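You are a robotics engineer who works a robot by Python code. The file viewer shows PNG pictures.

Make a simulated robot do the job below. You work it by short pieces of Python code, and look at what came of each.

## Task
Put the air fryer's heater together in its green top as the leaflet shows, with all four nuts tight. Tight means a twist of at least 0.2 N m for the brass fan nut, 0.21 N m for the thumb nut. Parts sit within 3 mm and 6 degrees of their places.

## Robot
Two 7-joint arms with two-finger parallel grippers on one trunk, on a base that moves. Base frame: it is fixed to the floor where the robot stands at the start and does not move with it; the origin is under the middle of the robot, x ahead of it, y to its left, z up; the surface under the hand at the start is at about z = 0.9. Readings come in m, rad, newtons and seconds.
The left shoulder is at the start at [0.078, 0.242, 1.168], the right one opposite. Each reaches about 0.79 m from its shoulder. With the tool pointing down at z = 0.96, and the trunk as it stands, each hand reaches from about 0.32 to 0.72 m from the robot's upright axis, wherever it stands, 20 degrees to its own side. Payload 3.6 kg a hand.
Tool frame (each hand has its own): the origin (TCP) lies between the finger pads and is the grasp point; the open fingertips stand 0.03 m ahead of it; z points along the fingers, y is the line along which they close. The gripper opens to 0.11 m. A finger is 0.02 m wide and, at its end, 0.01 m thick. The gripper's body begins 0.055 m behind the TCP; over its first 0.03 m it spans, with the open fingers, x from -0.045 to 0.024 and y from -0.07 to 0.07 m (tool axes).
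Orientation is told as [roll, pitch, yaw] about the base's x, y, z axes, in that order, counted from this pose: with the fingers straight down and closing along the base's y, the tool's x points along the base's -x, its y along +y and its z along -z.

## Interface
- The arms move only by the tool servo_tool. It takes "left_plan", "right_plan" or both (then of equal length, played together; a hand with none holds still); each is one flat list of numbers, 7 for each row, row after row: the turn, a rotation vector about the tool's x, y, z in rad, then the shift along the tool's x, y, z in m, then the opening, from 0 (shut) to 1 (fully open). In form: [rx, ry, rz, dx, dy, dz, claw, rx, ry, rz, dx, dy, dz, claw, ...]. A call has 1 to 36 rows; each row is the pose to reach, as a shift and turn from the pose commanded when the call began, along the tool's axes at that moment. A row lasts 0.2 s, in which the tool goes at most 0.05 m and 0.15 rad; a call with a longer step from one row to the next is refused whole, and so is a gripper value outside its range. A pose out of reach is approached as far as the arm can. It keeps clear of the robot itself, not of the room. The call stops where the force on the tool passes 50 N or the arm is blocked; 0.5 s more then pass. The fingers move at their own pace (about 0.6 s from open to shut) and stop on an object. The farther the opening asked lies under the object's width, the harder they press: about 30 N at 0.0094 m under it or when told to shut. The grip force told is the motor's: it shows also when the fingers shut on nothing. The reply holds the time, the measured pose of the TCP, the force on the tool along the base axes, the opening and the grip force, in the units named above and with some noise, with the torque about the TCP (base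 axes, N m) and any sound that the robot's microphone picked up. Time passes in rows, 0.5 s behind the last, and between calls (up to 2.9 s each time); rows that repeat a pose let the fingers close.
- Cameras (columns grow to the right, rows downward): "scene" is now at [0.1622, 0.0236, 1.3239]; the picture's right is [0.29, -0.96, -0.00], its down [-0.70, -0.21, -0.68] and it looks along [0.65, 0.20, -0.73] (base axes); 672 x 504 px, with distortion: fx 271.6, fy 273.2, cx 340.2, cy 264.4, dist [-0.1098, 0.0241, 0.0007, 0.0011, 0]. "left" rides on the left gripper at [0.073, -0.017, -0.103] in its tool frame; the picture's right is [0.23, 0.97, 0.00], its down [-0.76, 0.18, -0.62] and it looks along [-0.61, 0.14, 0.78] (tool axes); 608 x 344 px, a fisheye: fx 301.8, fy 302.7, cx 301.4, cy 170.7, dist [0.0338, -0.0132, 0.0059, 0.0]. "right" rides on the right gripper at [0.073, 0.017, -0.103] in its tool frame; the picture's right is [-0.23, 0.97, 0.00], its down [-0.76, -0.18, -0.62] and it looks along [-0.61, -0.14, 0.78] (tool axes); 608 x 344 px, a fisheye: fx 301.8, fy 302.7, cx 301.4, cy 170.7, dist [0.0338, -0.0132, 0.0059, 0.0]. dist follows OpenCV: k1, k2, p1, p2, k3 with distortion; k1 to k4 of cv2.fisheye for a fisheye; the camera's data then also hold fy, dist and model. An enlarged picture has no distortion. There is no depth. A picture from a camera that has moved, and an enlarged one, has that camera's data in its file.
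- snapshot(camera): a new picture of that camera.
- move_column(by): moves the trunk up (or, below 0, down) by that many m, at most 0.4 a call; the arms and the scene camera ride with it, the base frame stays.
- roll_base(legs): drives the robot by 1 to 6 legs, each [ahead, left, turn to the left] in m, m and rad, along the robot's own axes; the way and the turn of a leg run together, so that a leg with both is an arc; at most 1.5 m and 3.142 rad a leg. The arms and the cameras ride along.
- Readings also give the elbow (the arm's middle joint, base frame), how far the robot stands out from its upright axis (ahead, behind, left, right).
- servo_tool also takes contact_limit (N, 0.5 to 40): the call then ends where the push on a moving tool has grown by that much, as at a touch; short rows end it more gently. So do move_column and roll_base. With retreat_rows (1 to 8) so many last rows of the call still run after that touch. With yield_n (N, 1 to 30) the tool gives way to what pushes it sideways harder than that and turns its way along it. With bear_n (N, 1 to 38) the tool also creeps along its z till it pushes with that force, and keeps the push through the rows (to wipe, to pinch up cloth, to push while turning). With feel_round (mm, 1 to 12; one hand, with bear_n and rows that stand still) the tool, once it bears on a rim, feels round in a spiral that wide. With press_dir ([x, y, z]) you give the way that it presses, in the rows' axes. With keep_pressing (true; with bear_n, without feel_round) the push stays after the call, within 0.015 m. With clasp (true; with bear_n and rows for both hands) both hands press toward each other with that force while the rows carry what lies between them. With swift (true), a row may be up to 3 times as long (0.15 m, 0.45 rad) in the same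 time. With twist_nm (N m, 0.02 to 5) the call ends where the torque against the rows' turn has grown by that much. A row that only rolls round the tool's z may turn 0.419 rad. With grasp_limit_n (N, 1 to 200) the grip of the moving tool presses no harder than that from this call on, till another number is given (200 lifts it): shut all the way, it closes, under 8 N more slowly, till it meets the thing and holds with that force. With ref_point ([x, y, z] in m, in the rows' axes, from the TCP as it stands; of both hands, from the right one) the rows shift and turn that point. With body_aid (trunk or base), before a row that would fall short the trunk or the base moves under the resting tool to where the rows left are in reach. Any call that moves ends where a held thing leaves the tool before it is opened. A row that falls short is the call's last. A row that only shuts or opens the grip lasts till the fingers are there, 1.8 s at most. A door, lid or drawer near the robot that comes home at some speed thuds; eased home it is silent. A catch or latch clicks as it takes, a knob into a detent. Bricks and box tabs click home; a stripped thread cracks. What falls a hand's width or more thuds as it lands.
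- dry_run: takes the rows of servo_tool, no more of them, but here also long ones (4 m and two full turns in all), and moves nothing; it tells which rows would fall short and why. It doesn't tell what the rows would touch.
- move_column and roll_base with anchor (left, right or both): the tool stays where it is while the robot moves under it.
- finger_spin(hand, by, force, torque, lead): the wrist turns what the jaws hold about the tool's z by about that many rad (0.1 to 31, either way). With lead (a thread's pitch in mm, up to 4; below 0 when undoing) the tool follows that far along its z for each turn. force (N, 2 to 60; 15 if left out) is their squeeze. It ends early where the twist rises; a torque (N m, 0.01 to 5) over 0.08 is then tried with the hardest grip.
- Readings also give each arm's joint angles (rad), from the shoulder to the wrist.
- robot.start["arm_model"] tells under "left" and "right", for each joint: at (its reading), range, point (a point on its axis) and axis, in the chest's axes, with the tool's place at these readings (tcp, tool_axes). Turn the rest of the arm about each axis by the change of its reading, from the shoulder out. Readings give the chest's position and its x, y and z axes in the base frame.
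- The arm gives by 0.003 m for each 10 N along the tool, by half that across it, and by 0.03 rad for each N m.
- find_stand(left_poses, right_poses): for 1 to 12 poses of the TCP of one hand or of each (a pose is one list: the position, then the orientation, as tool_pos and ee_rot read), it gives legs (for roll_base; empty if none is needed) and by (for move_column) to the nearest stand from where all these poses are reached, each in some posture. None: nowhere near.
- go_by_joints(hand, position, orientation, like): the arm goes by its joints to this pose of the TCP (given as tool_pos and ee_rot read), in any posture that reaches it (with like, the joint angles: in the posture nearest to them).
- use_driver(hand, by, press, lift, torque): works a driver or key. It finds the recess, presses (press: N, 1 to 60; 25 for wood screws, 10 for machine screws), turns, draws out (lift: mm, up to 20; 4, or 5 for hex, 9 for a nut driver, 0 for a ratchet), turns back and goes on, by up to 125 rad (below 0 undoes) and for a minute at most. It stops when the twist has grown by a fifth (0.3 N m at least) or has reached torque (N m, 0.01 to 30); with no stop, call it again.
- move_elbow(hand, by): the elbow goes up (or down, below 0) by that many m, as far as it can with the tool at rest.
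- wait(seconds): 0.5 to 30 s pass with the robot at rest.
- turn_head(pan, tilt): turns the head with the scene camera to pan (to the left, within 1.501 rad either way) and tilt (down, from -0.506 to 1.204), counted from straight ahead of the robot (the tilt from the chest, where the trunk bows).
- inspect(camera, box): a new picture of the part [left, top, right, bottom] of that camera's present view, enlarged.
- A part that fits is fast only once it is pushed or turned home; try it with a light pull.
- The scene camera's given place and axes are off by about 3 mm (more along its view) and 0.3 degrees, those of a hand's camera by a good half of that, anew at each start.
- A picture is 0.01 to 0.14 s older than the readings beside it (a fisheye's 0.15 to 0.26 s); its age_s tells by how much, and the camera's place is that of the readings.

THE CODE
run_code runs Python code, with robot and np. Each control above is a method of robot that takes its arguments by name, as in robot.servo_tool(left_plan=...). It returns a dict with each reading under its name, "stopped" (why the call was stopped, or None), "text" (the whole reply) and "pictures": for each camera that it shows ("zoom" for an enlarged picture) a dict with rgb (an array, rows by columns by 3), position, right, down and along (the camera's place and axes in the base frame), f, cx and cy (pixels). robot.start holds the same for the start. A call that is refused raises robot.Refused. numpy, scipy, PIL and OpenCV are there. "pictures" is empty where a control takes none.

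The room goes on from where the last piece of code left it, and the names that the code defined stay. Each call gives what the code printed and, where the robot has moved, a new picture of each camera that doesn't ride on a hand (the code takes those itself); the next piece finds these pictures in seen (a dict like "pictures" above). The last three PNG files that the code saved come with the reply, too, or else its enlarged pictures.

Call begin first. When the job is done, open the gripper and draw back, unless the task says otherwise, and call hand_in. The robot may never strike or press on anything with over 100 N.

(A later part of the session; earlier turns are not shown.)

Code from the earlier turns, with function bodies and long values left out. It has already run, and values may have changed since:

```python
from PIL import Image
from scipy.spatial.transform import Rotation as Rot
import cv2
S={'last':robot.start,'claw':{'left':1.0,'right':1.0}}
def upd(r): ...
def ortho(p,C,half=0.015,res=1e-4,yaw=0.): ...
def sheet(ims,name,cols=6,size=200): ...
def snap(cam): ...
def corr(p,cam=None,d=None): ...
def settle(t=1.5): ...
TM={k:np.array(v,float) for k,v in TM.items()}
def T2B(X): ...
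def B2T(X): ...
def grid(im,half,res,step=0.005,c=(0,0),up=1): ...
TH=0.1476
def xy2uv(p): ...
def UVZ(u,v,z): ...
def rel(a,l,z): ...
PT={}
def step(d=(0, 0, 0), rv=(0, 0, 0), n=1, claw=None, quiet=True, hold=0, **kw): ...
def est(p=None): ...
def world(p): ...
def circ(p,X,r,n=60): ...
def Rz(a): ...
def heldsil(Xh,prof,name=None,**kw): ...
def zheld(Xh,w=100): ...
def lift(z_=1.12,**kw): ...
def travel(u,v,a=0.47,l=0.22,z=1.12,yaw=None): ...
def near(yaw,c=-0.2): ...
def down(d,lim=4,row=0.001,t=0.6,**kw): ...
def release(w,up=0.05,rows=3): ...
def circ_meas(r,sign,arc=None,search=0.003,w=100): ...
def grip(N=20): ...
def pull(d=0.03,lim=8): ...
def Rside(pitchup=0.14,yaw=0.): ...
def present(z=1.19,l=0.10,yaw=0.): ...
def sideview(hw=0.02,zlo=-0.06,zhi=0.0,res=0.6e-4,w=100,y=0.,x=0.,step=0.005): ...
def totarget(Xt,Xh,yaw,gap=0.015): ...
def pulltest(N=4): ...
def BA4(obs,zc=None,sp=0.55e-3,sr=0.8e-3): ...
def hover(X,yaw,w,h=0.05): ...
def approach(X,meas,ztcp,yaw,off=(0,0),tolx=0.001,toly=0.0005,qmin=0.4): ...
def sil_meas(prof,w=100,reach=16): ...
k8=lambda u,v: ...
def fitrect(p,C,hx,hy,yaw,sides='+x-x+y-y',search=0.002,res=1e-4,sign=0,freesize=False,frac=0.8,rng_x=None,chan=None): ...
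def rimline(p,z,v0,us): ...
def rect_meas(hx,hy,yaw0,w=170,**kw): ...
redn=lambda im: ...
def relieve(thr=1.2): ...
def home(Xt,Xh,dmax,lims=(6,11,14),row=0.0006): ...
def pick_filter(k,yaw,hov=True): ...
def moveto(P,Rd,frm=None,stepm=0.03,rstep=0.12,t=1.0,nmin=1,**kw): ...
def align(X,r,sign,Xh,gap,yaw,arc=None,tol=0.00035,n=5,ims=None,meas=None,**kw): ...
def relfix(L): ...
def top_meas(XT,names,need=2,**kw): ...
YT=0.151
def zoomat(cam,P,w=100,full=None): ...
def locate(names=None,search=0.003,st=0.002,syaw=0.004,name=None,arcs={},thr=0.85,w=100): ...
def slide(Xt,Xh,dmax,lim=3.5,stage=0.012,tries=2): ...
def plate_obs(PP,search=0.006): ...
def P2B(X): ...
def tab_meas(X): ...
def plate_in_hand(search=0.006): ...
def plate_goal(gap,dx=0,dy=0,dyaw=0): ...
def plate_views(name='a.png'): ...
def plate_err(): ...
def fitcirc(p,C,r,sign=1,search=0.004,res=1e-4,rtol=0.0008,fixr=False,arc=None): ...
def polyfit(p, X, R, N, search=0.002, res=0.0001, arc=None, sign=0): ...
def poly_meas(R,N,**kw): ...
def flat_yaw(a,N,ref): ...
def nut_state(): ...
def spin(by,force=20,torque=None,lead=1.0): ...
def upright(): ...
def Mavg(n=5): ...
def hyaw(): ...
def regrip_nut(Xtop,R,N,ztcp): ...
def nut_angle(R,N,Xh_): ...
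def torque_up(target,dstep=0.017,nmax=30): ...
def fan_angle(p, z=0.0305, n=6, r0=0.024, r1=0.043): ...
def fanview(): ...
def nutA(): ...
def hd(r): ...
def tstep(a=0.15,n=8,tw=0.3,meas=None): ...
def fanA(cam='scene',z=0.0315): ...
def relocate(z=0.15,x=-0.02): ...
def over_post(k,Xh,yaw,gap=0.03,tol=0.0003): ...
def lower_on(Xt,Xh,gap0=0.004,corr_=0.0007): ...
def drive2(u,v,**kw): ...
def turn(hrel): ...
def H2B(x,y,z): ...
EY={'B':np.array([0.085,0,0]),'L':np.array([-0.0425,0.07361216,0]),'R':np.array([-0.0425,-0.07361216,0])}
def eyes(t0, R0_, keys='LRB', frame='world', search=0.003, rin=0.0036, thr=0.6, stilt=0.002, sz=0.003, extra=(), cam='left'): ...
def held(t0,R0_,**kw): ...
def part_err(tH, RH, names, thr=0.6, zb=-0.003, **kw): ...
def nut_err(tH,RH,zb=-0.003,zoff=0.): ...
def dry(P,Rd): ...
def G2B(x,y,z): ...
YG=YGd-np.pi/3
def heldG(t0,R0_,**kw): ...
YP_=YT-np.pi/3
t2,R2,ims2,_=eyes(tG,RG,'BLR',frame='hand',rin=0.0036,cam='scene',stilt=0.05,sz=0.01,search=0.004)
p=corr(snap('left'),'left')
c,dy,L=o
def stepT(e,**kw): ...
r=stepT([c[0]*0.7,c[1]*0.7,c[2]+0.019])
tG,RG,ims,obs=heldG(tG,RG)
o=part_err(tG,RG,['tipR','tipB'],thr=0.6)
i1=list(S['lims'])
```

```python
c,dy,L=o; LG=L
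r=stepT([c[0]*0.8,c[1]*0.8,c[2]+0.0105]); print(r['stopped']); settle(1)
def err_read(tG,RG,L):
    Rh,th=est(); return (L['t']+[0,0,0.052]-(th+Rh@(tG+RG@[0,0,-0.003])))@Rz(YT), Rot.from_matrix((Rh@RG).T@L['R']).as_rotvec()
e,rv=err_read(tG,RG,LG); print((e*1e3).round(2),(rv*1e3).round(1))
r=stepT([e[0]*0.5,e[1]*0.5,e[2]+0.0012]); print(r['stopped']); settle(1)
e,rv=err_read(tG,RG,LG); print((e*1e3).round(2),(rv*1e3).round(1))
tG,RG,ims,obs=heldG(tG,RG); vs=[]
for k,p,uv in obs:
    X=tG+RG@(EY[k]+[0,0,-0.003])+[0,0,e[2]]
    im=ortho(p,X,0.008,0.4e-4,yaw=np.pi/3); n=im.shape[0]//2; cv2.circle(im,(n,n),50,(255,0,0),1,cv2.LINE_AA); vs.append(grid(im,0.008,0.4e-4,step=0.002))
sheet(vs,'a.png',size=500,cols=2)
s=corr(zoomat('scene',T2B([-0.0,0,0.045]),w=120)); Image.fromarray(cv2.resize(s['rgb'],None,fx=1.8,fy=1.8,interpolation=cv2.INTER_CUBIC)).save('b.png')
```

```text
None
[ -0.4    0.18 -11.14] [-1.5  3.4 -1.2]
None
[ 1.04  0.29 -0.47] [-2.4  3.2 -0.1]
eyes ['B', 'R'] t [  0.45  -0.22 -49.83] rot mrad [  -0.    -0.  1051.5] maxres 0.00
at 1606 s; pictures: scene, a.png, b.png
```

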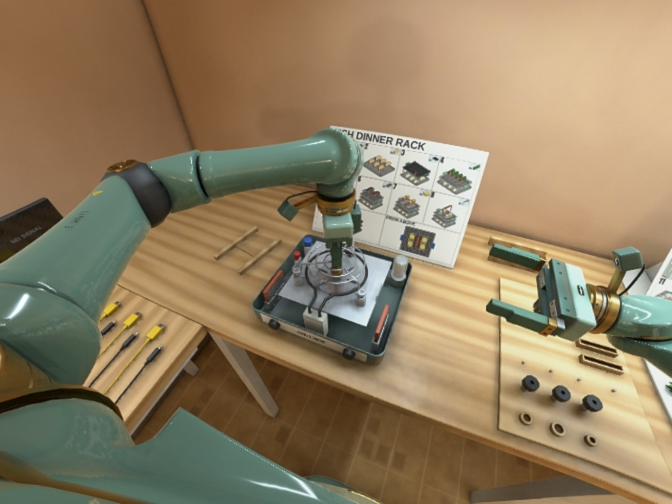

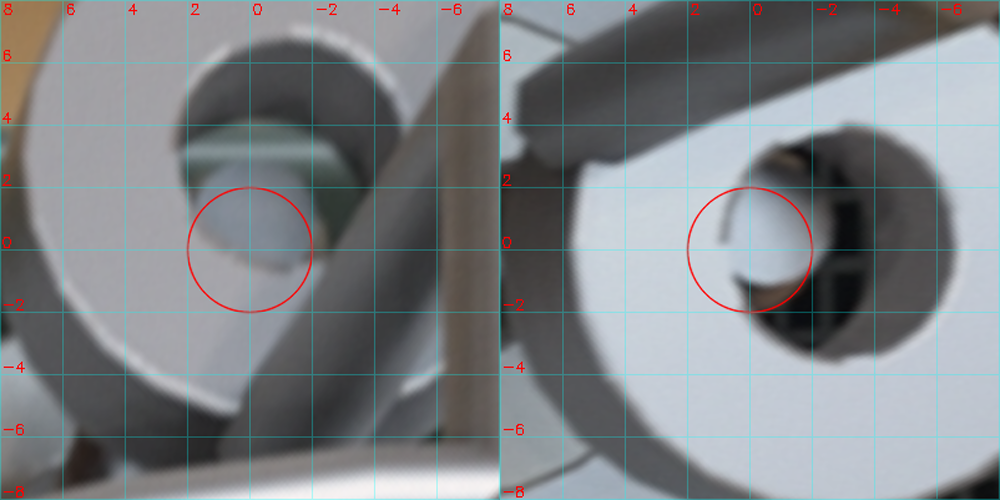

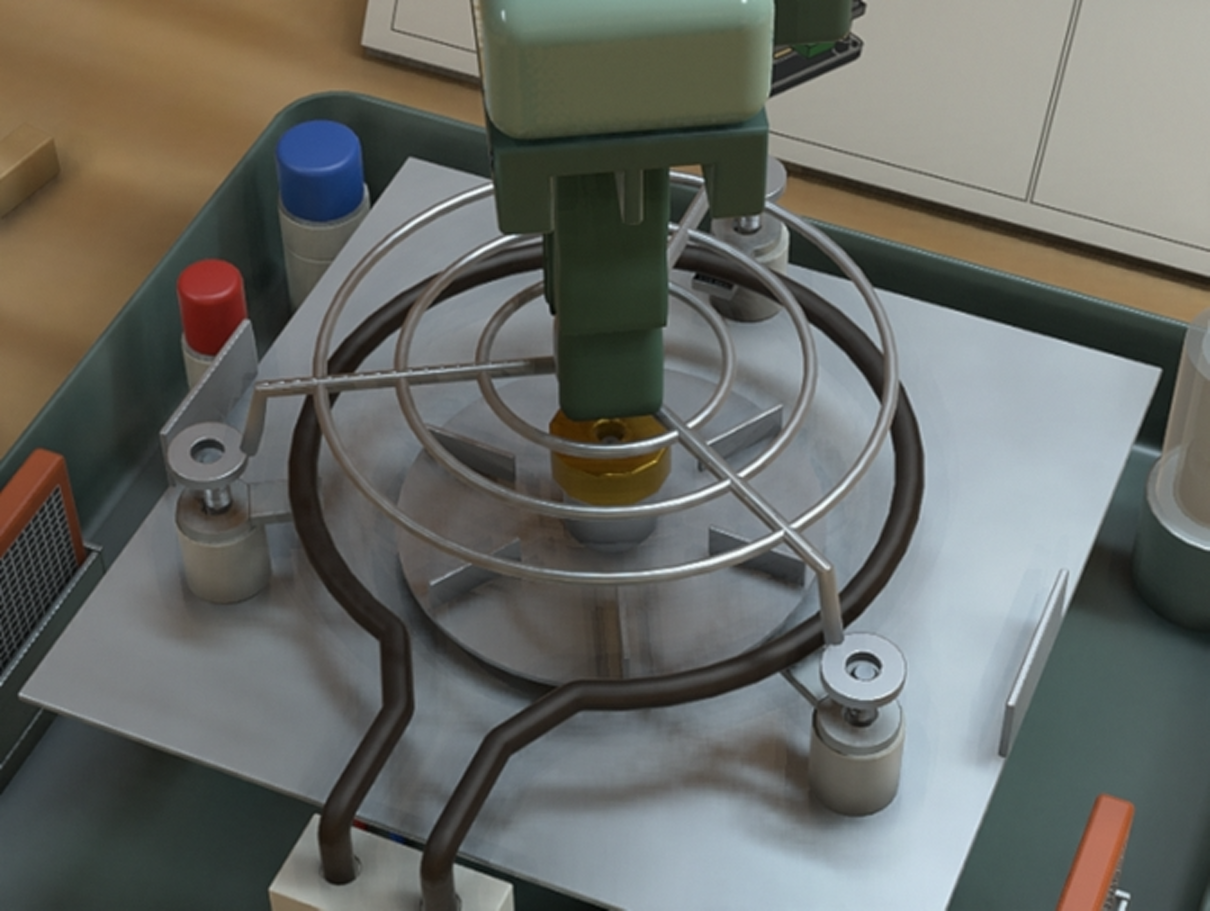

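```python
z0=est()[1][2]+e[2]
r=stepT([0.0007,0,-0.001]); print(r['stopped'])
for i in range(3):
    dep=z0-est()[1][2]
    r=down(0.0165-dep,lim=3,row=0.0008); dep=z0-est()[1][2]; print('depth',round(dep,4))
    if dep>0.0125: break
    relieve()
heldG(tG,RG,thr=0.4)
s=corr(zoomat('scene',T2B([-0.0,0,0.045]),w=120)); Image.fromarray(cv2.resize(s['rgb'],None,fx=1.8,fy=1.8,interpolation=cv2.INTER_CUBIC)).save('b.png')
```

```text
None
down: stop= stopped in row 18 (left hand): the force on the tool changed by as much as was asked; the commanded pose now lies on the row's line, as far along as the tool got [] | z 1.04 F [0.61, 0.09, 0.22] M [-0.04, 0.05, 0.02] w 0.0206
depth 0.0128
eyes ['B', 'R'] t [  0.77  -0.29 -49.74] rot mrad [  -0.    -0.  1051.1] maxres 0.00
at 1612 s; pictures: scene, b.png
```

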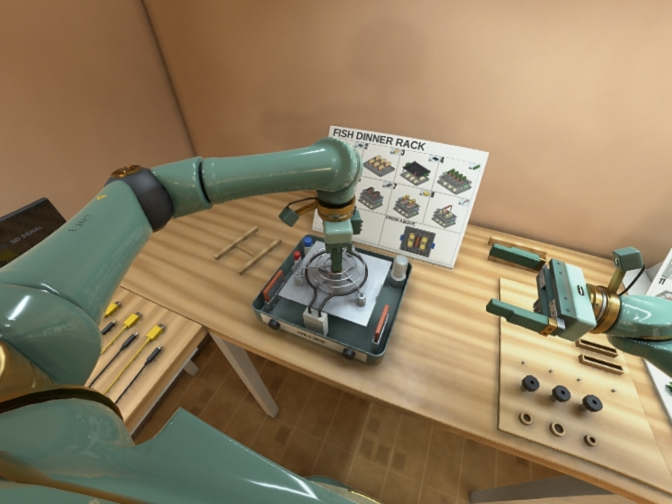

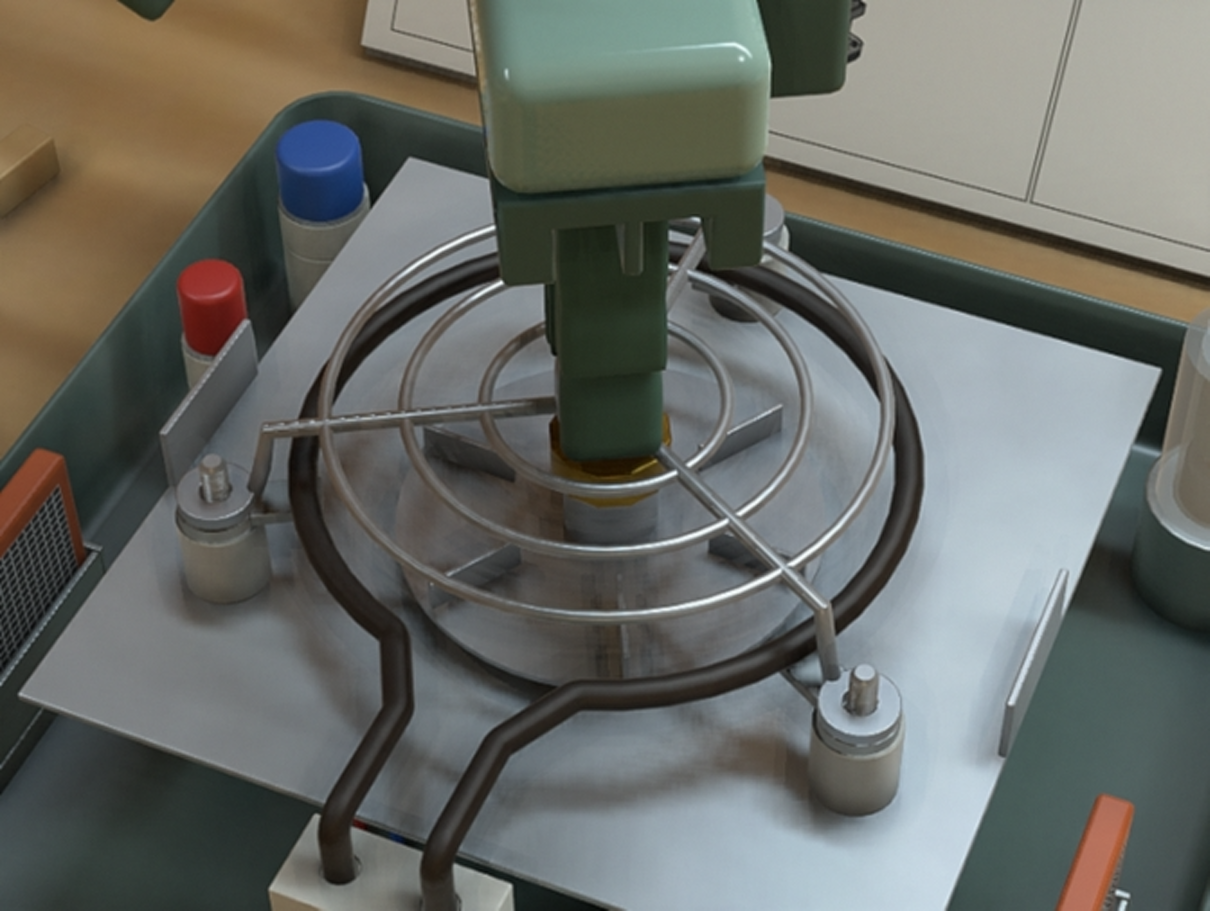

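```python
release(0.034,up=0.05)
moveto(T2B([-0.07,0,0.18]),Rz(YT),t=1.5,claw=1.0)
L=locate(['tipL','tipR','tipB'],search=0.004,st=0.005,syaw=0.01,thr=0.5)
t,R,ims,_=eyes(L['t']+[0,0,0.042],L['R'],'LRB',rin=0.0082,thr=0.4,stilt=0.02,search=0.002)
print('guard in T',((t-L['t'])@L['R']*1e3).round(2),(Rot.from_matrix(L['R'].T@R).as_rotvec()*1e3).round(1))
sheet(ims,'a.png',size=300)
moveto(T2B([-0.07,-0.03,0.23]),Rz(YT),t=1)
vs=[corr(zoomat('scene',T2B(TM[k]-[0,0,0.012]),w=36))['rgb'] for k in ('tipL','tipR','tipB')]; sheet(vs,'b.png',size=500,cols=3)
```

```text
released None 0.0342 []
locate ['tipL', 'tipR'] t [0.4837 0.39   0.9476] shift mm [ 0.62 -0.68 -0.87] sdz 0.13 tilt/yaw mrad [-0.  -0.1 -1.9] maxres 0.00
eyes ['L', 'R', 'B'] t [483.45 390.33 989.81] rot mrad [ -0.8  -0.6 148.5] maxres 0.00
guard in T [-0.22  0.34 42.18] [-0.8 -0.4 -0.6]
at 1621 s; pictures: scene, a.png, b.png
```

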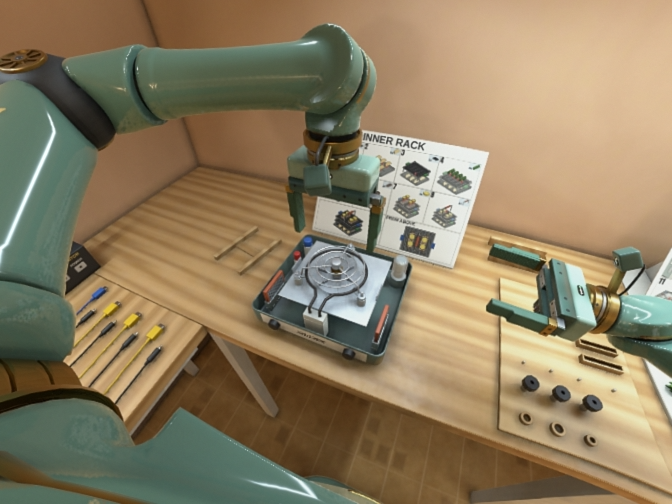

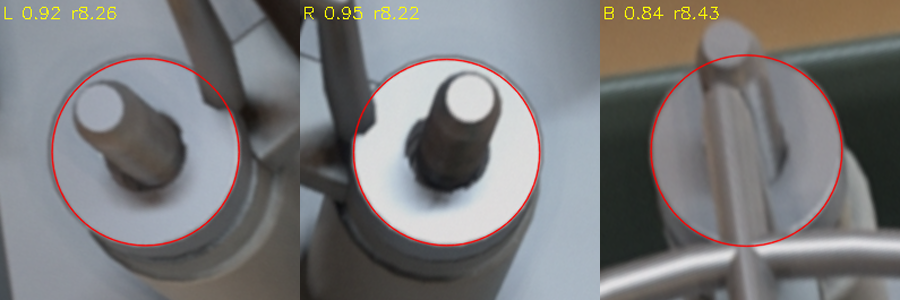

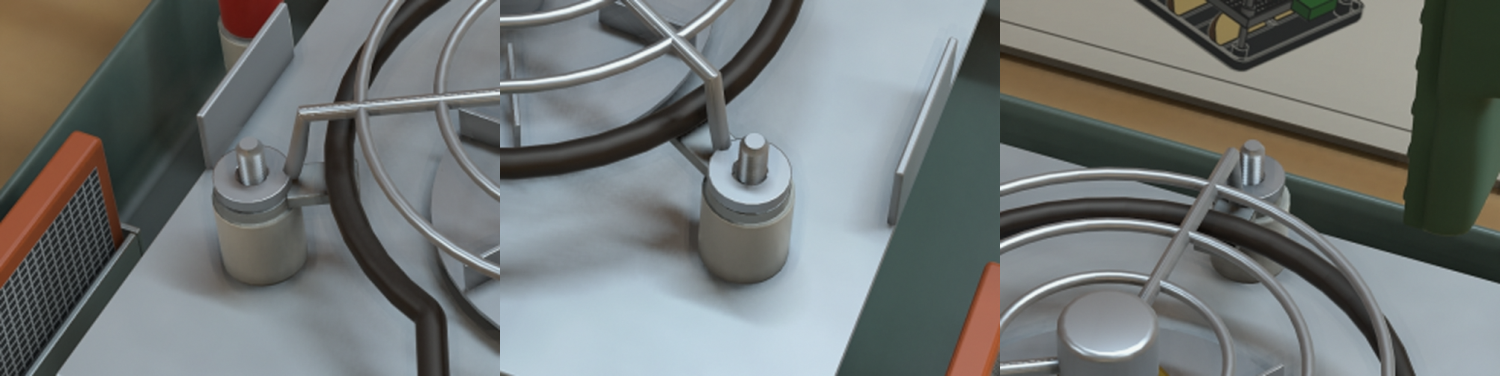

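```python
TR=0.0135
def pick_thumb(k,bv):
    travel(-0.02,bv,z=1.15,yaw=TH)
    X=PT[k].copy(); X[2]=0.9465
    hover(X,TH,0.038,h=0.055)
    m=poly_meas(TR,10,search=0.003); f=m(X); yaw=flat_yaw(f['a'],10,TH); print('R',round(f['R'],5),'q',round(f['q'],2),'yaw',round(yaw-TH,3))
    if f['q']<0.5: return None,[f['vis']]
    moveto(est()[1],Rz(yaw),t=1)
    m=poly_meas(TR,10,search=0.003,arc=lambda e:np.abs(e@[np.cos(yaw),np.sin(yaw)])>0.3)
    Xh,ims=approach(f['X'],m,0.9465+0.0205,yaw,tolx=0.0006,toly=0.0005,qmin=0.45)
    return Xh,[f['vis']]+ims
Xh,ims=pick_thumb('nutL',-0.30)
s=corr(zoomat('scene',PT['nutL']+[0,0,-0.01],w=50)); sheet(ims+[s['rgb']],'a.png',size=300,cols=5)
```

```text
drive -> [-0.0161 -0.3064] 0.154 stands out [0.528, 0.291, 0.512, 0.544]
left pos [0.4595, -0.0168, 1.1507] rot [0.002, 0.001, 0.157] F [-0.4, 0.1, -0.1] M [-0.05, 0.02, -0.02] w 0.1101 gf 0.2
R 0.01333 q 0.91 yaw 0.014
 approach err [ -2.24   1.08 -34.92] q 0.90
 approach err [-0.15 -0.31 -1.63] q 0.88
 approach err [-0.77 -0.28  0.15] q 0.87
 approach err [-0.35  0.13  0.6 ] q 0.87
part top in hand [ -0.34   0.11 -19.9 ] uv [ 0.4585 -0.1079]
at 1637 s; pictures: scene, a.png
```

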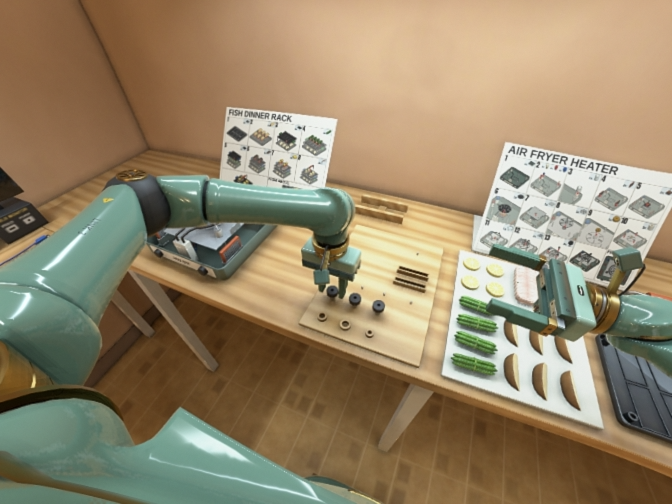

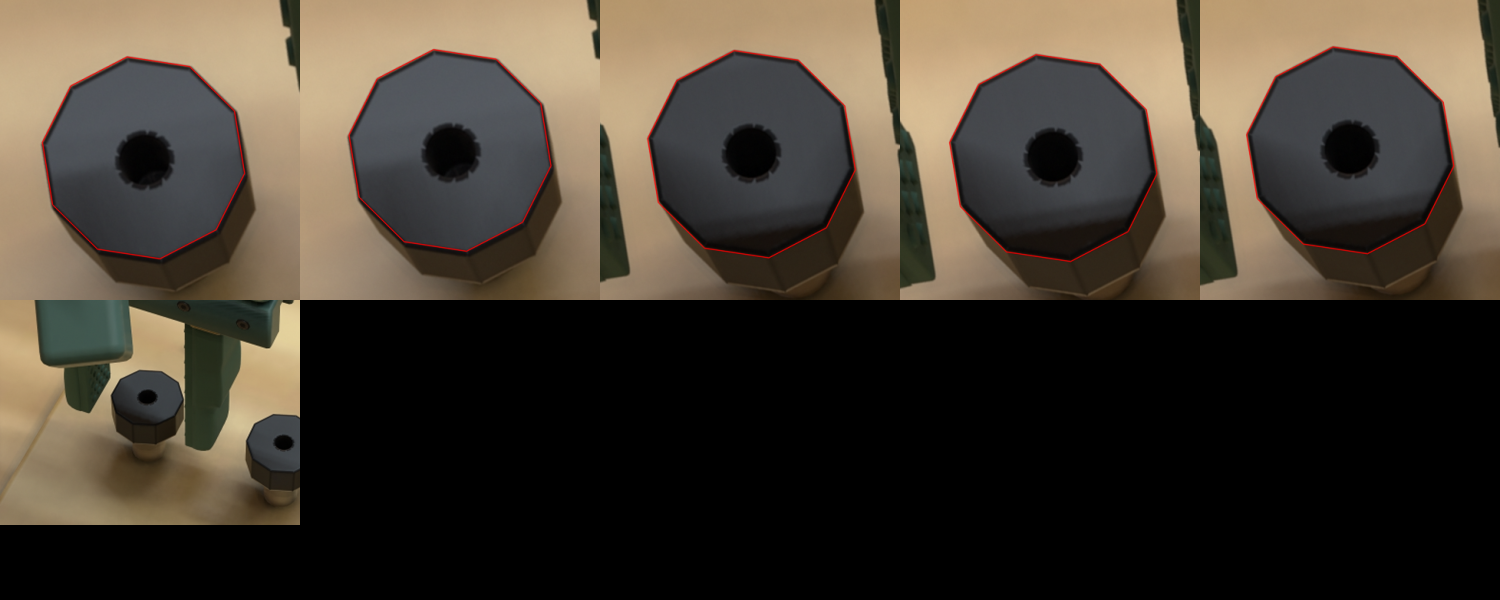

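```python
def show_thumb():
    grip(20); r=pull(0.022); lift(1.12); present(z=1.18)
    sv=sideview(0.02,-0.06,-0.01,0.6e-4); print(S['side']['position'])
    zp=zheld([0,0,-0.02],w=110); f=polyfit(zp,[0,0,-0.020],TR,10,arc=lambda e:np.abs(e[:,0])>0.45); print('head',(f['X']*1e3).round(2),round(f['R']*1e3,2),round(f['score'],2))
    sheet([sv,f['vis']],'a.png',cols=2,size=650); return f
f=show_thumb()
```

```text
grip w 0.0269 N 18.0 F [0.31, 0.17, 1.19] M [0.03, 0.0, -0.03]
lift None [] w 0.0269 F [0.0, 0.25, -0.13] M [-0.01, 0.01, -0.03]
[ 0.00050063 -0.30935683  0.01517901]
head [  0.39  -0.69 -20.  ] 13.67 0.86
at 1646 s; pictures: scene, a.png
```

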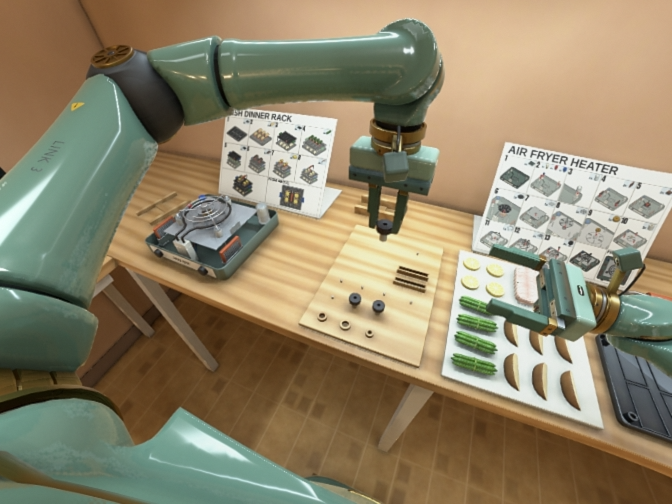

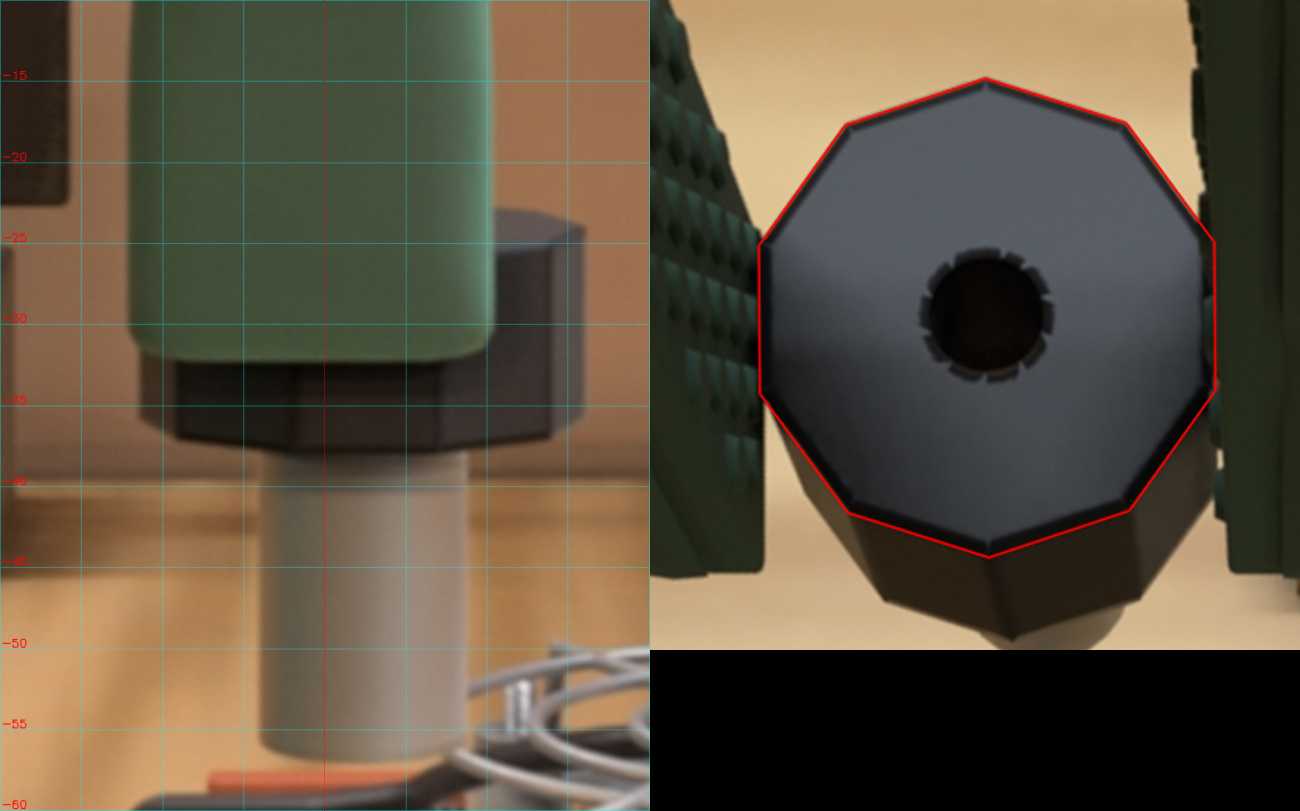

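```python
TR=0.01417
XhN=np.array([0.0031,-0.0001,-0.0565])
Xb=UVZ(0.4615,-0.108,0.912)
moveto(Xb+[0,0,0.05]-Rz(TH)@XhN,Rz(TH+0.014),t=1.2,stepm=0.03)
z=world(corr(zoomat('left',Xb,w=120))); s=corr(zoomat('scene',Xb+[0,-0.02,0.01],w=70))
sheet([grid(ortho(z,Xb,0.02,1e-4,yaw=TH),0.02,1e-4),s['rgb']],'a.png',size=600,cols=2)
```

```text
at 1649 s; pictures: scene, a.png
```

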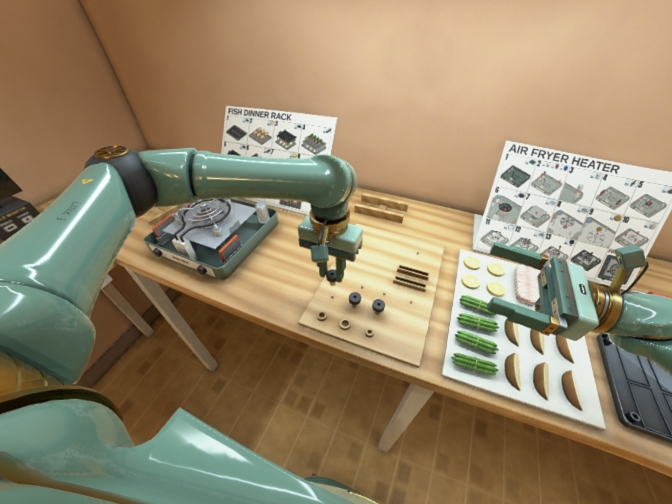

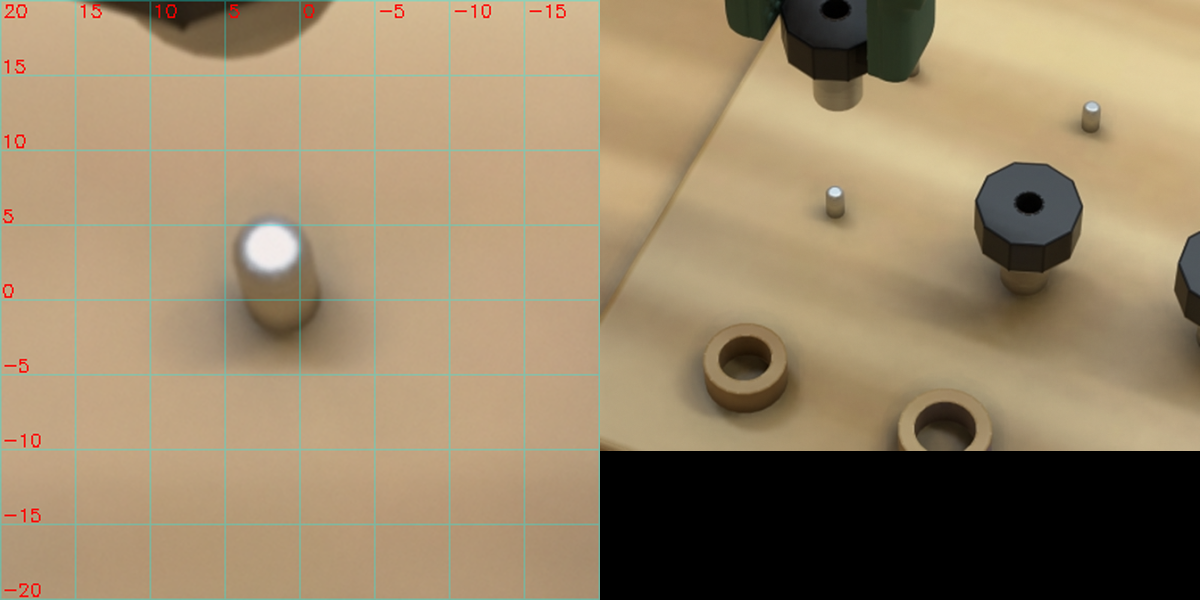

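```python
Xp=UVZ(0.4615,-0.1069,0.9215); yw=TH+0.014; ims=[]
f=align(Xp,0.0018,0,XhN,0.036,yw,tol=0.0005,n=4,ims=ims,search=0.002); print(xy2uv(f['X']))
lower_on(f['X'],XhN); dep=slide(f['X'],XhN,0.0095,lim=3,stage=0.014); print(dep)
Rh,th=est(); NZ=(th+Rh@XhN)[2]; print('nut bottom z',NZ)
if dep>0.007:
    step(claw=0.038/0.11,hold=2); settle(0.5)
    X=th+Rh@(XhN+[0,0,0.032])
    m=poly_meas(TR,10,search=0.002,arc=lambda e:np.abs(e@[np.cos(yw),np.sin(yw)])>0.3)
    Xh,ims2=approach(X,m,X[2]+0.0205,yw,tolx=0.0005,toly=0.0005,qmin=0.45)
    if Xh is not None: f=show_thumb()
```

```text
align err mm [-0.69  1.58 -4.04] score 1.00 tilt [-1.  1. -1.]
 align err mm [-0.66  0.16  0.03] score 1.00 tilt [-1.  2. -0.]
 align err mm [-0.68 -0.38  1.22] score 1.00 tilt [-2.  1. -1.]
 align err mm [-0.33 -0.01  0.82] score 1.00 tilt [-2.  1. -1.]
[ 0.46095088 -0.10745442]
off [-0.56 -0.89 -4.66] None
off [ 0.17 -0.68 -3.68]
down: stop= None [] | z 0.9668 F [1.71, 0.08, 1.17] M [0.01, -0.1, -0.02] w 0.0269
 depth 0.0112
 relieve [1.7 0.1 0. ] -> [-0.06, 0.12, 1.44]
down: stop= stopped in row 5 (left hand): the force on the tool changed by as much as was asked; the commanded pose now lies on the row's line, as far along as the tool got [] | z 0.9668 F [0.32, 0.67, 1.48] M [0.06, -0.04, 0.0] w 0.0269
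 depth 0.0112
0.01121191831687307
nut bottom z 0.9102964290297487
 approach err [ 3.32  0.31 -3.04] q 0.92
 approach err [-0.27 -0.79 -0.25] q 0.90
 approach err [ 0.16 -0.25  0.37] q 0.90
part top in hand [  0.16  -0.28 -20.13] uv [ 0.4614 -0.1077]
grip w 0.0265 N 17.7 F [-0.06, -0.38, 1.26] M [0.04, 0.0, -0.03]
lift None [] w 0.0265 F [0.19, -0.34, -0.28] M [0.01, -0.01, 0.03]
[-0.00427956 -0.31051262  0.01890438]
head [  0.32  -0.22 -20.  ] 14.05 0.86
at 1680 s; pictures: scene, a.png
```

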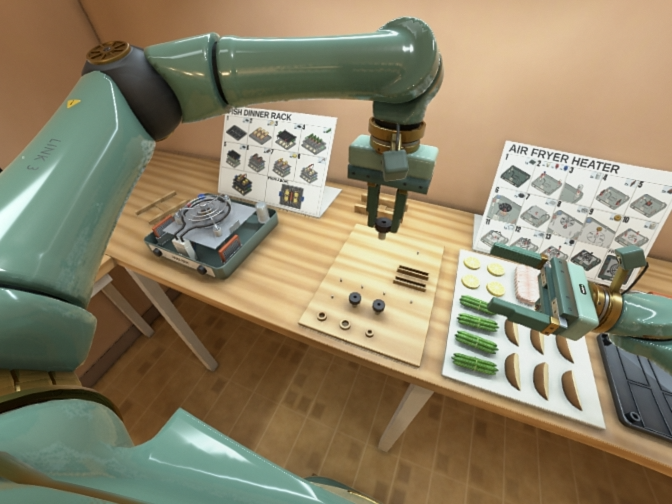

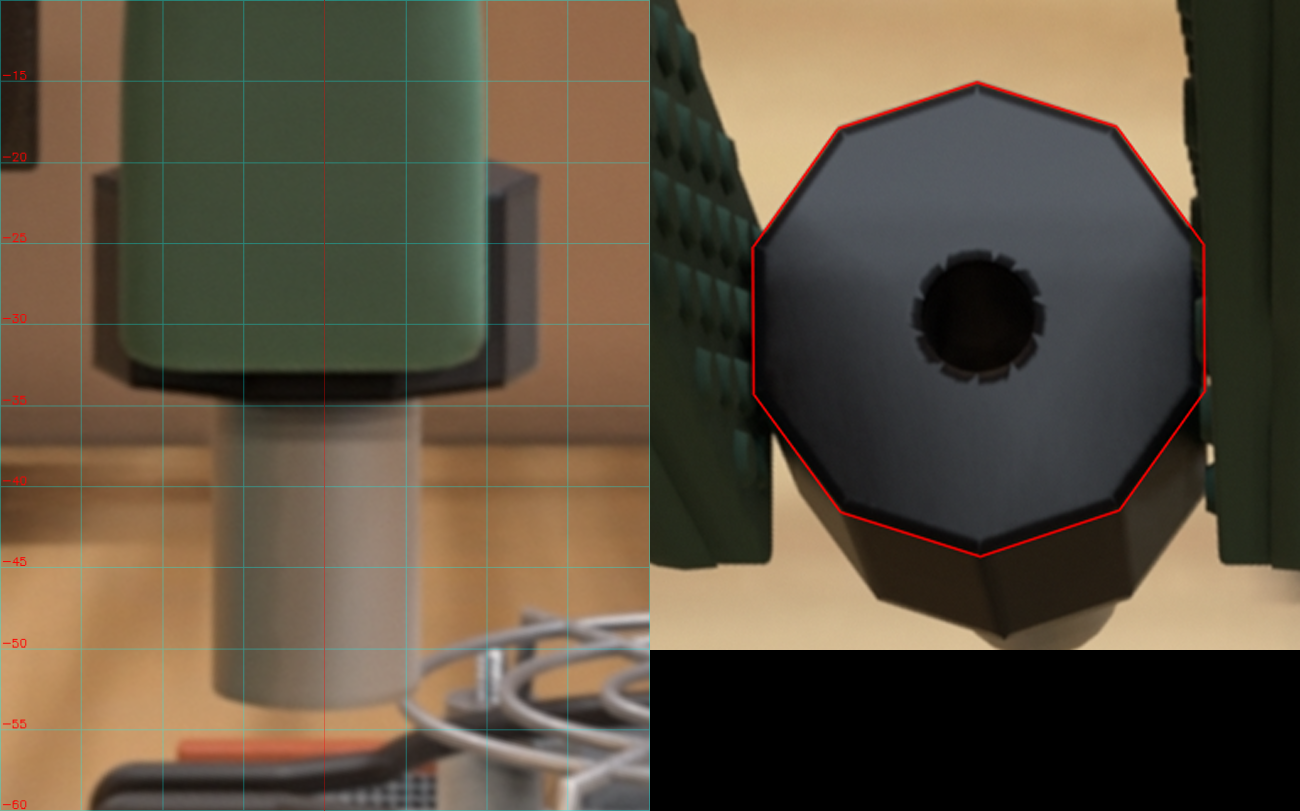

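```python
XhN=np.array([0.0009,-0.0001,-0.053])
travel(0.07,0.10,z=1.16,yaw=TH)
f,ims=over_post('tipB',XhN,YT,tol=0.0004)
sheet(ims+[f['pic']['rgb']],'a.png',size=280)
```

```text
drive -> [0.0734 0.0951] 0.153 stands out [0.528, 0.306, 0.513, 0.547]
left pos [0.4831, 0.3942, 1.1604] rot [-0.003, -0.001, 0.147] F [0.6, 0.6, -0.1] M [0.03, 0.01, 0.0] w 0.0265 gf 17.1
 align err mm [0.86 0.07 1.12] score 0.96 tilt [-3. -1. -5.]
 align err mm [0.53 0.16 0.37] score 0.91 tilt [-3. -1. -5.]
 align err mm [-0.09  0.13  1.49] score 0.76 tilt [-3. -2. -5.]
ok True tip in T [85.9  0.  52. ]
at 1691 s; pictures: scene, a.png
```

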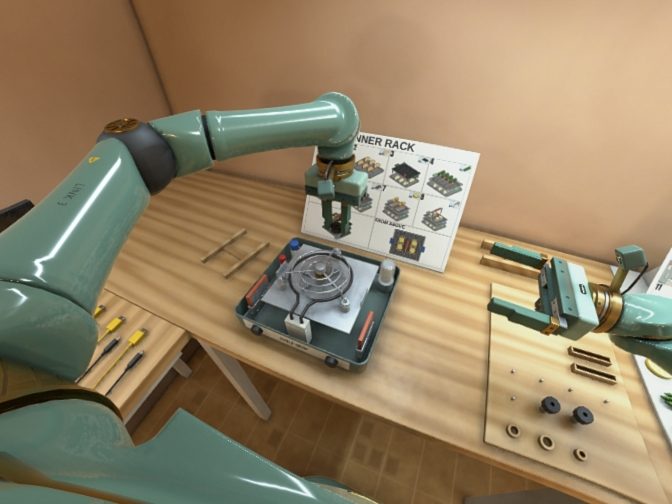

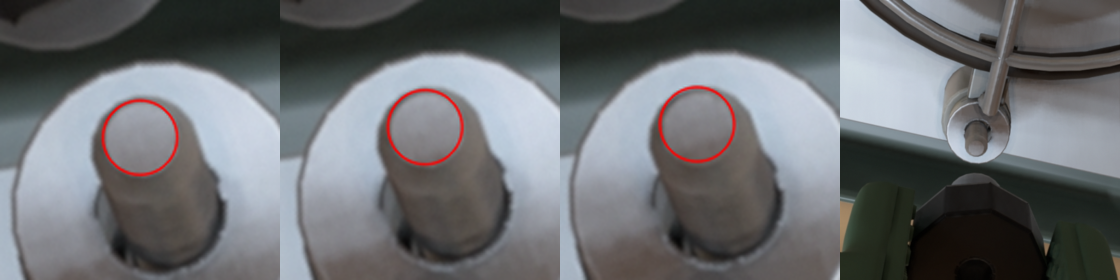

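```python
Xt=f['X']; lower_on(Xt,XhN)
def depthN(): Rh,th=est(); return (Xt-(th+Rh@XhN))[2]
for i in range(2):
    r=down(0.011-depthN(),lim=3,row=0.0007); print('depth',round(depthN(),4)); relieve()
    if depthN()>0.0085: break
def postview(k,w=40): return corr(zoomat('scene',T2B(TM[k]+[0,0,0.003]),w=w))['rgb']
zp=zheld([0,0,-0.02],w=110); f2=polyfit(zp,[0,0,-0.021],TR,10,arc=lambda e:np.abs(e[:,0])>0.45); print('head',(f2['X']*1e3).round(2),round(f2['R']*1e3,2))
sheet([postview('tipB'),f2['vis']],'a.png',size=600,cols=2)
```

```text
off [ 1.27  1.39 -5.23] None
off [-0.6   0.97 -5.55]
down: stop= stopped in row 16 (left hand): the force on the tool changed by as much as was asked; the commanded pose now lies on the row's line, as far along as the tool got [] | z 1.047 F [-1.11, -1.82, -1.48] M [-0.06, 0.04, -0.03] w 0.0265
depth 0.0065
 relieve [-1.1 -1.8  0. ] -> [-1.54, -1.4, -1.94]
down: stop= stopped in row 4 (left hand): the force on the tool changed by as much as was asked; the commanded pose now lies on the row's line, as far along as the tool got [] | z 1.0471 F [-1.53, 0.3, 1.39] M [0.03, 0.05, 0.01] w 0.0265
depth 0.0064
 relieve [-1.5  0.3  0. ] -> [-0.23, -1.6, 0.86]
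head [  0.75  -0.13 -21.  ] 14.13
at 1703 s; pictures: scene, a.png
```

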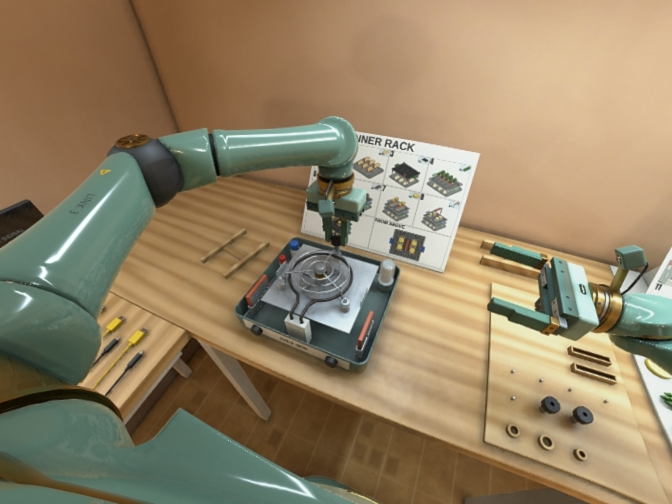

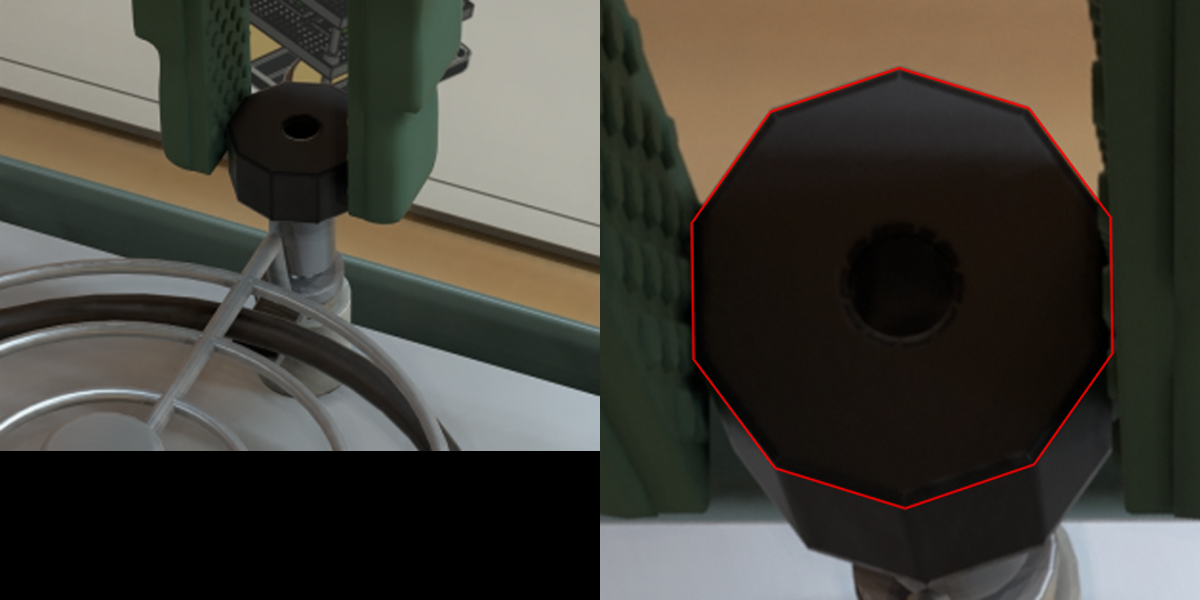

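```python
def recentre(ztop_h=-0.021):
    Rh,th=est(); y=hyaw(); X=th+Rh@[0,0,ztop_h]
    m=poly_meas(TR,10,search=0.002,arc=lambda e:np.abs(e@[np.cos(y),np.sin(y)])>0.3)
    return approach(X,m,X[2]+0.021,y,tolx=0.0004,toly=0.0005,qmin=0.45)
def headpose(zt=-0.021):
    # height of the head's top in the hand from its apparent size
    zp=zheld([0,0,zt],w=110); f=polyfit(zp,[0,0,zt],TR,10,arc=lambda e:np.abs(e[:,0])>0.3); Rh,th=est()
    print('head',(f['X']*1e3).round(2),'R %.2f q %.2f a %.3f'%(f['R']*1e3,f['score'],f['a']),'TCP z in T %.4f'%B2T(th)[2]); return f
step(claw=0.034/0.11,hold=1); settle(0.6)
Xh,ims=recentre()
if Xh is not None:
    f0=headpose()
    r=spin(12,force=20,torque=0.26); settle(0.6); f1=headpose()
    sheet([f0['vis'],f1['vis'],postview('tipB')],'a.png',size=450,cols=3)
```

```text
approach err [ 1.85 -0.85  0.  ] q 0.84
 approach err [-0.65  0.04  0.19] q 0.86
 approach err [ 0.02 -0.14  1.07] q 0.85
part top in hand [  0.1   -0.21 -19.93] uv [0.6204 0.3148]
head [  0.7   -0.13 -21.  ] R 14.20 q 0.88 a 0.321 TCP z in T 0.0967
left pos [0.567, 0.4045, 1.0435] rot [0.006, -0.006, -2.43] F [0.2, 0.5, 0.1] M [-0.02, 0.01, 0.02] w 0.0417 gf 0.1
[('stopped', None), ('time_s', 1744.6), ('fingers rolled', 12.008), ('strokes', 5)]
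head [-2.1e-01  1.0e-02 -2.1e+01] R 14.10 q 0.83 a 0.332 TCP z in T 0.0953
at 1745 s; pictures: scene, a.png
```

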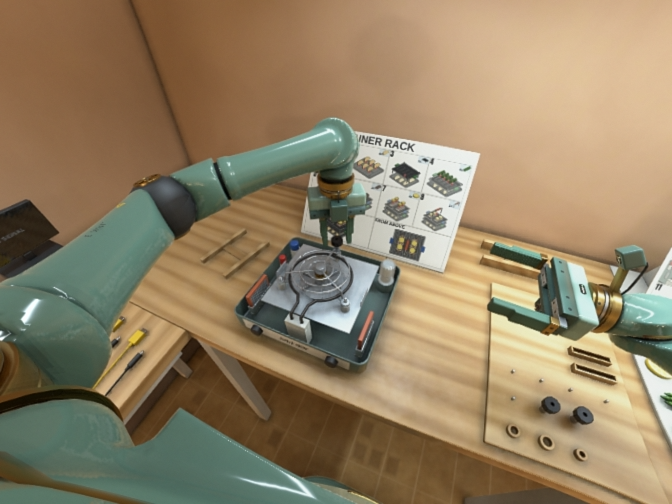

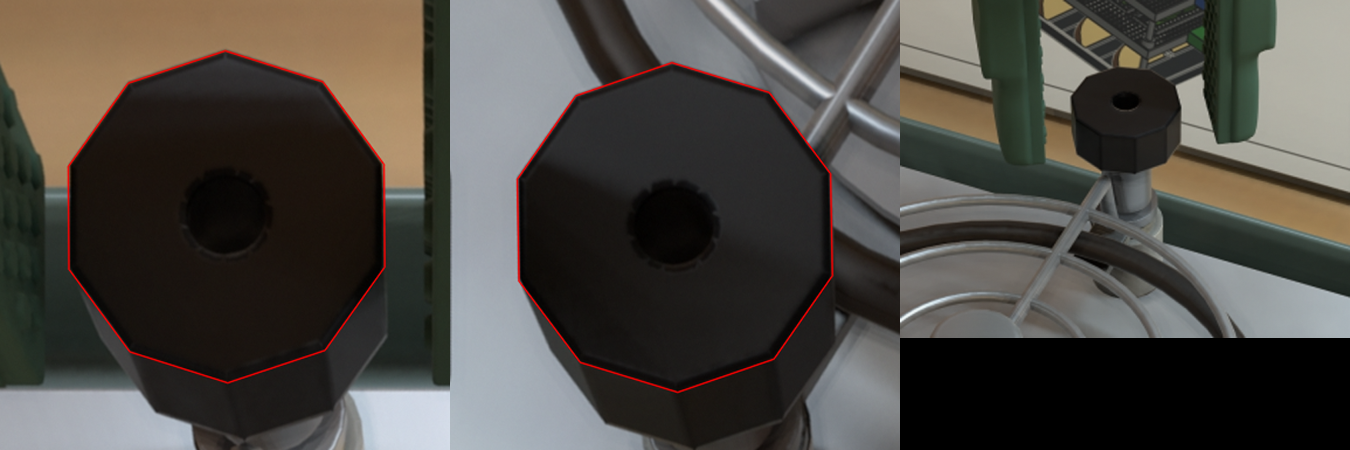

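```python
r=spin(18,force=20,torque=0.28); settle(0.6); f1=headpose()
print(S['last']['left_joint angles'],hyaw()-YT)
sheet([f1['vis'],postview('tipB')],'a.png',size=600,cols=2)
```

```text
left pos [0.5681, 0.4036, 1.0435] rot [-0.006, -0.005, -1.734] F [0.6, 0.4, -0.9] M [-0.01, -0.04, -0.01] w 0.0423 gf 0.0
STOPPED the twist at the wrist rose to the torque asked for
[('stopped', 'the twist at the wrist rose to the torque asked for'), ('time_s', 1823.3), ('fingers rolled', 14.731), ('strokes', 10)]
head [ -1.36  -0.59 -21.  ] R 13.93 q 0.74 a 0.131 TCP z in T 0.0955
[1.529, 0.606, -1.431, 1.372, 2.105, -1.972, -0.483] -1.8852184023244216
at 1824 s; pictures: scene, a.png
```

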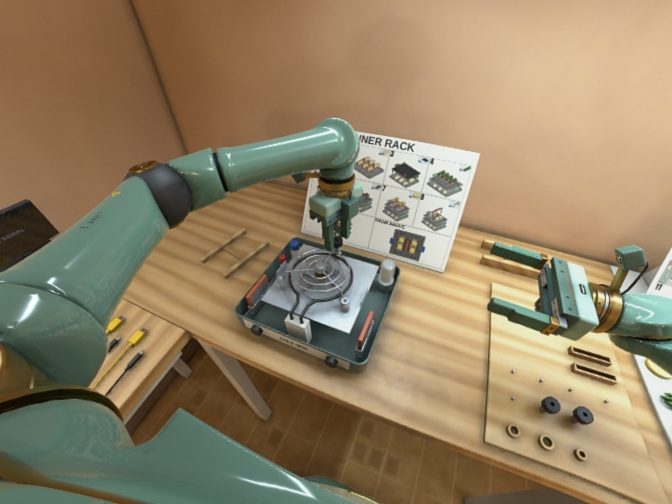

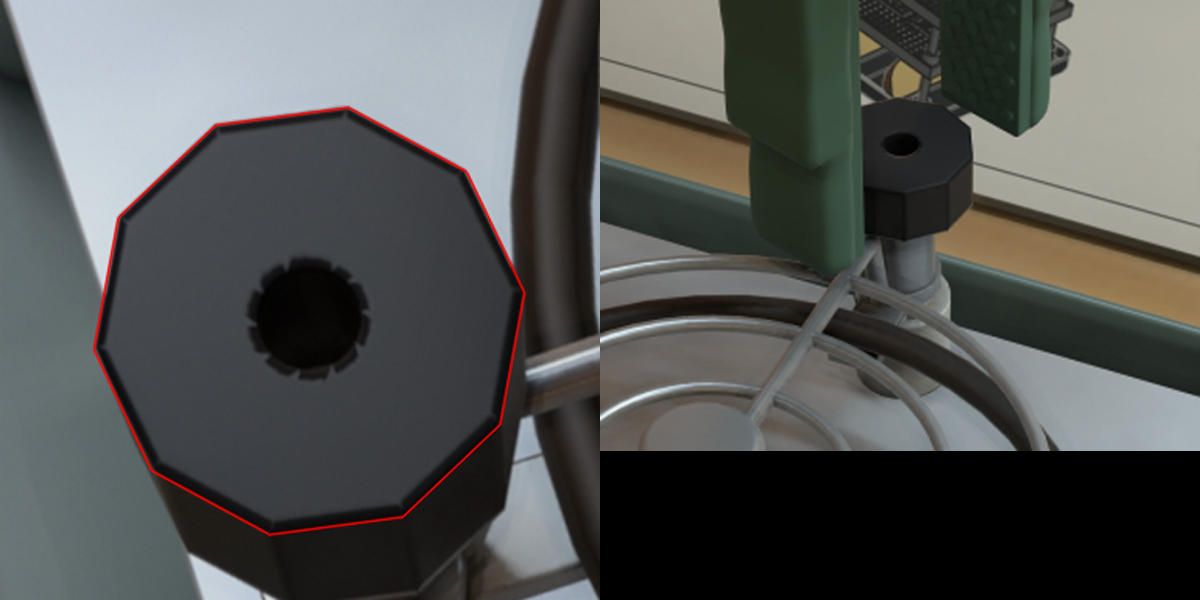

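```python
def thumbA(k,zt=0.0735):
    X=T2B(np.r_[TM[k][:2],zt]); z=corr(zoomat('left',X,w=110)); y=hyaw()
    f=polyfit(world(z),X,TR,10,arc=lambda e:np.abs(e@[np.cos(y),np.sin(y)])>0.45); return f['a']-YT,f['score']
def check_thumb(k,tw=0.25,yaw=None,zt=0.0735):
    step([0,0,0.018],n=4,contact_limit=4,claw=0.038/0.11)
    X=T2B(np.r_[TM[k][:2],zt]); moveto(X+[0,0,0.042],Rz(YT if yaw is None else yaw),t=1.2)
    Xh,ims=regrip_nut(X,TR,10,X[2]+0.0215)
    if Xh is None: return None
    grip(200); M0,F0_=Mavg(3); print('M0',M0.round(3),'F',F0_.round(1),'yaw %.3f'%(hyaw()-YT),'nut %.3f q%.2f'%thumbA(k))
    return tstep(a=0.2,n=10,meas=lambda:thumbA(k),tw=tw)
check_thumb('tipB')
```

```text
flat offset -0.169 q 0.82
 approach err [  1.09  -0.93 -20.91] q 0.84
 approach err [ 0.22  0.06 -0.83] q 0.86
part top in hand [ 1.800e-01  2.000e-02 -2.233e+01] uv [0.6211 0.315 ]
grip w 0.0265 N 29.7 F [-0.25, 0.62, 0.78] M [0.03, 0.02, -0.03]
M0 [-0.08  -0.013 -0.01 ] F [-0.5  0.9  0.7] yaw -0.172 nut 0.144 q0.82
yaw -0.315 Mz -0.02 [0.0, 0.02, -0.03, -0.02] mean -0.007 F [1.19, 1.57, 0.36] w 0.0265 stop stopped in row 8 (left hand): the torque grew by the amount asked; the commanded pose is now the measured one [] nut 0.121 q0.81
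at 1844 s; pictures: scene, 3289_zoom.png, 3297_zoom.png, 3306_zoom.png
```

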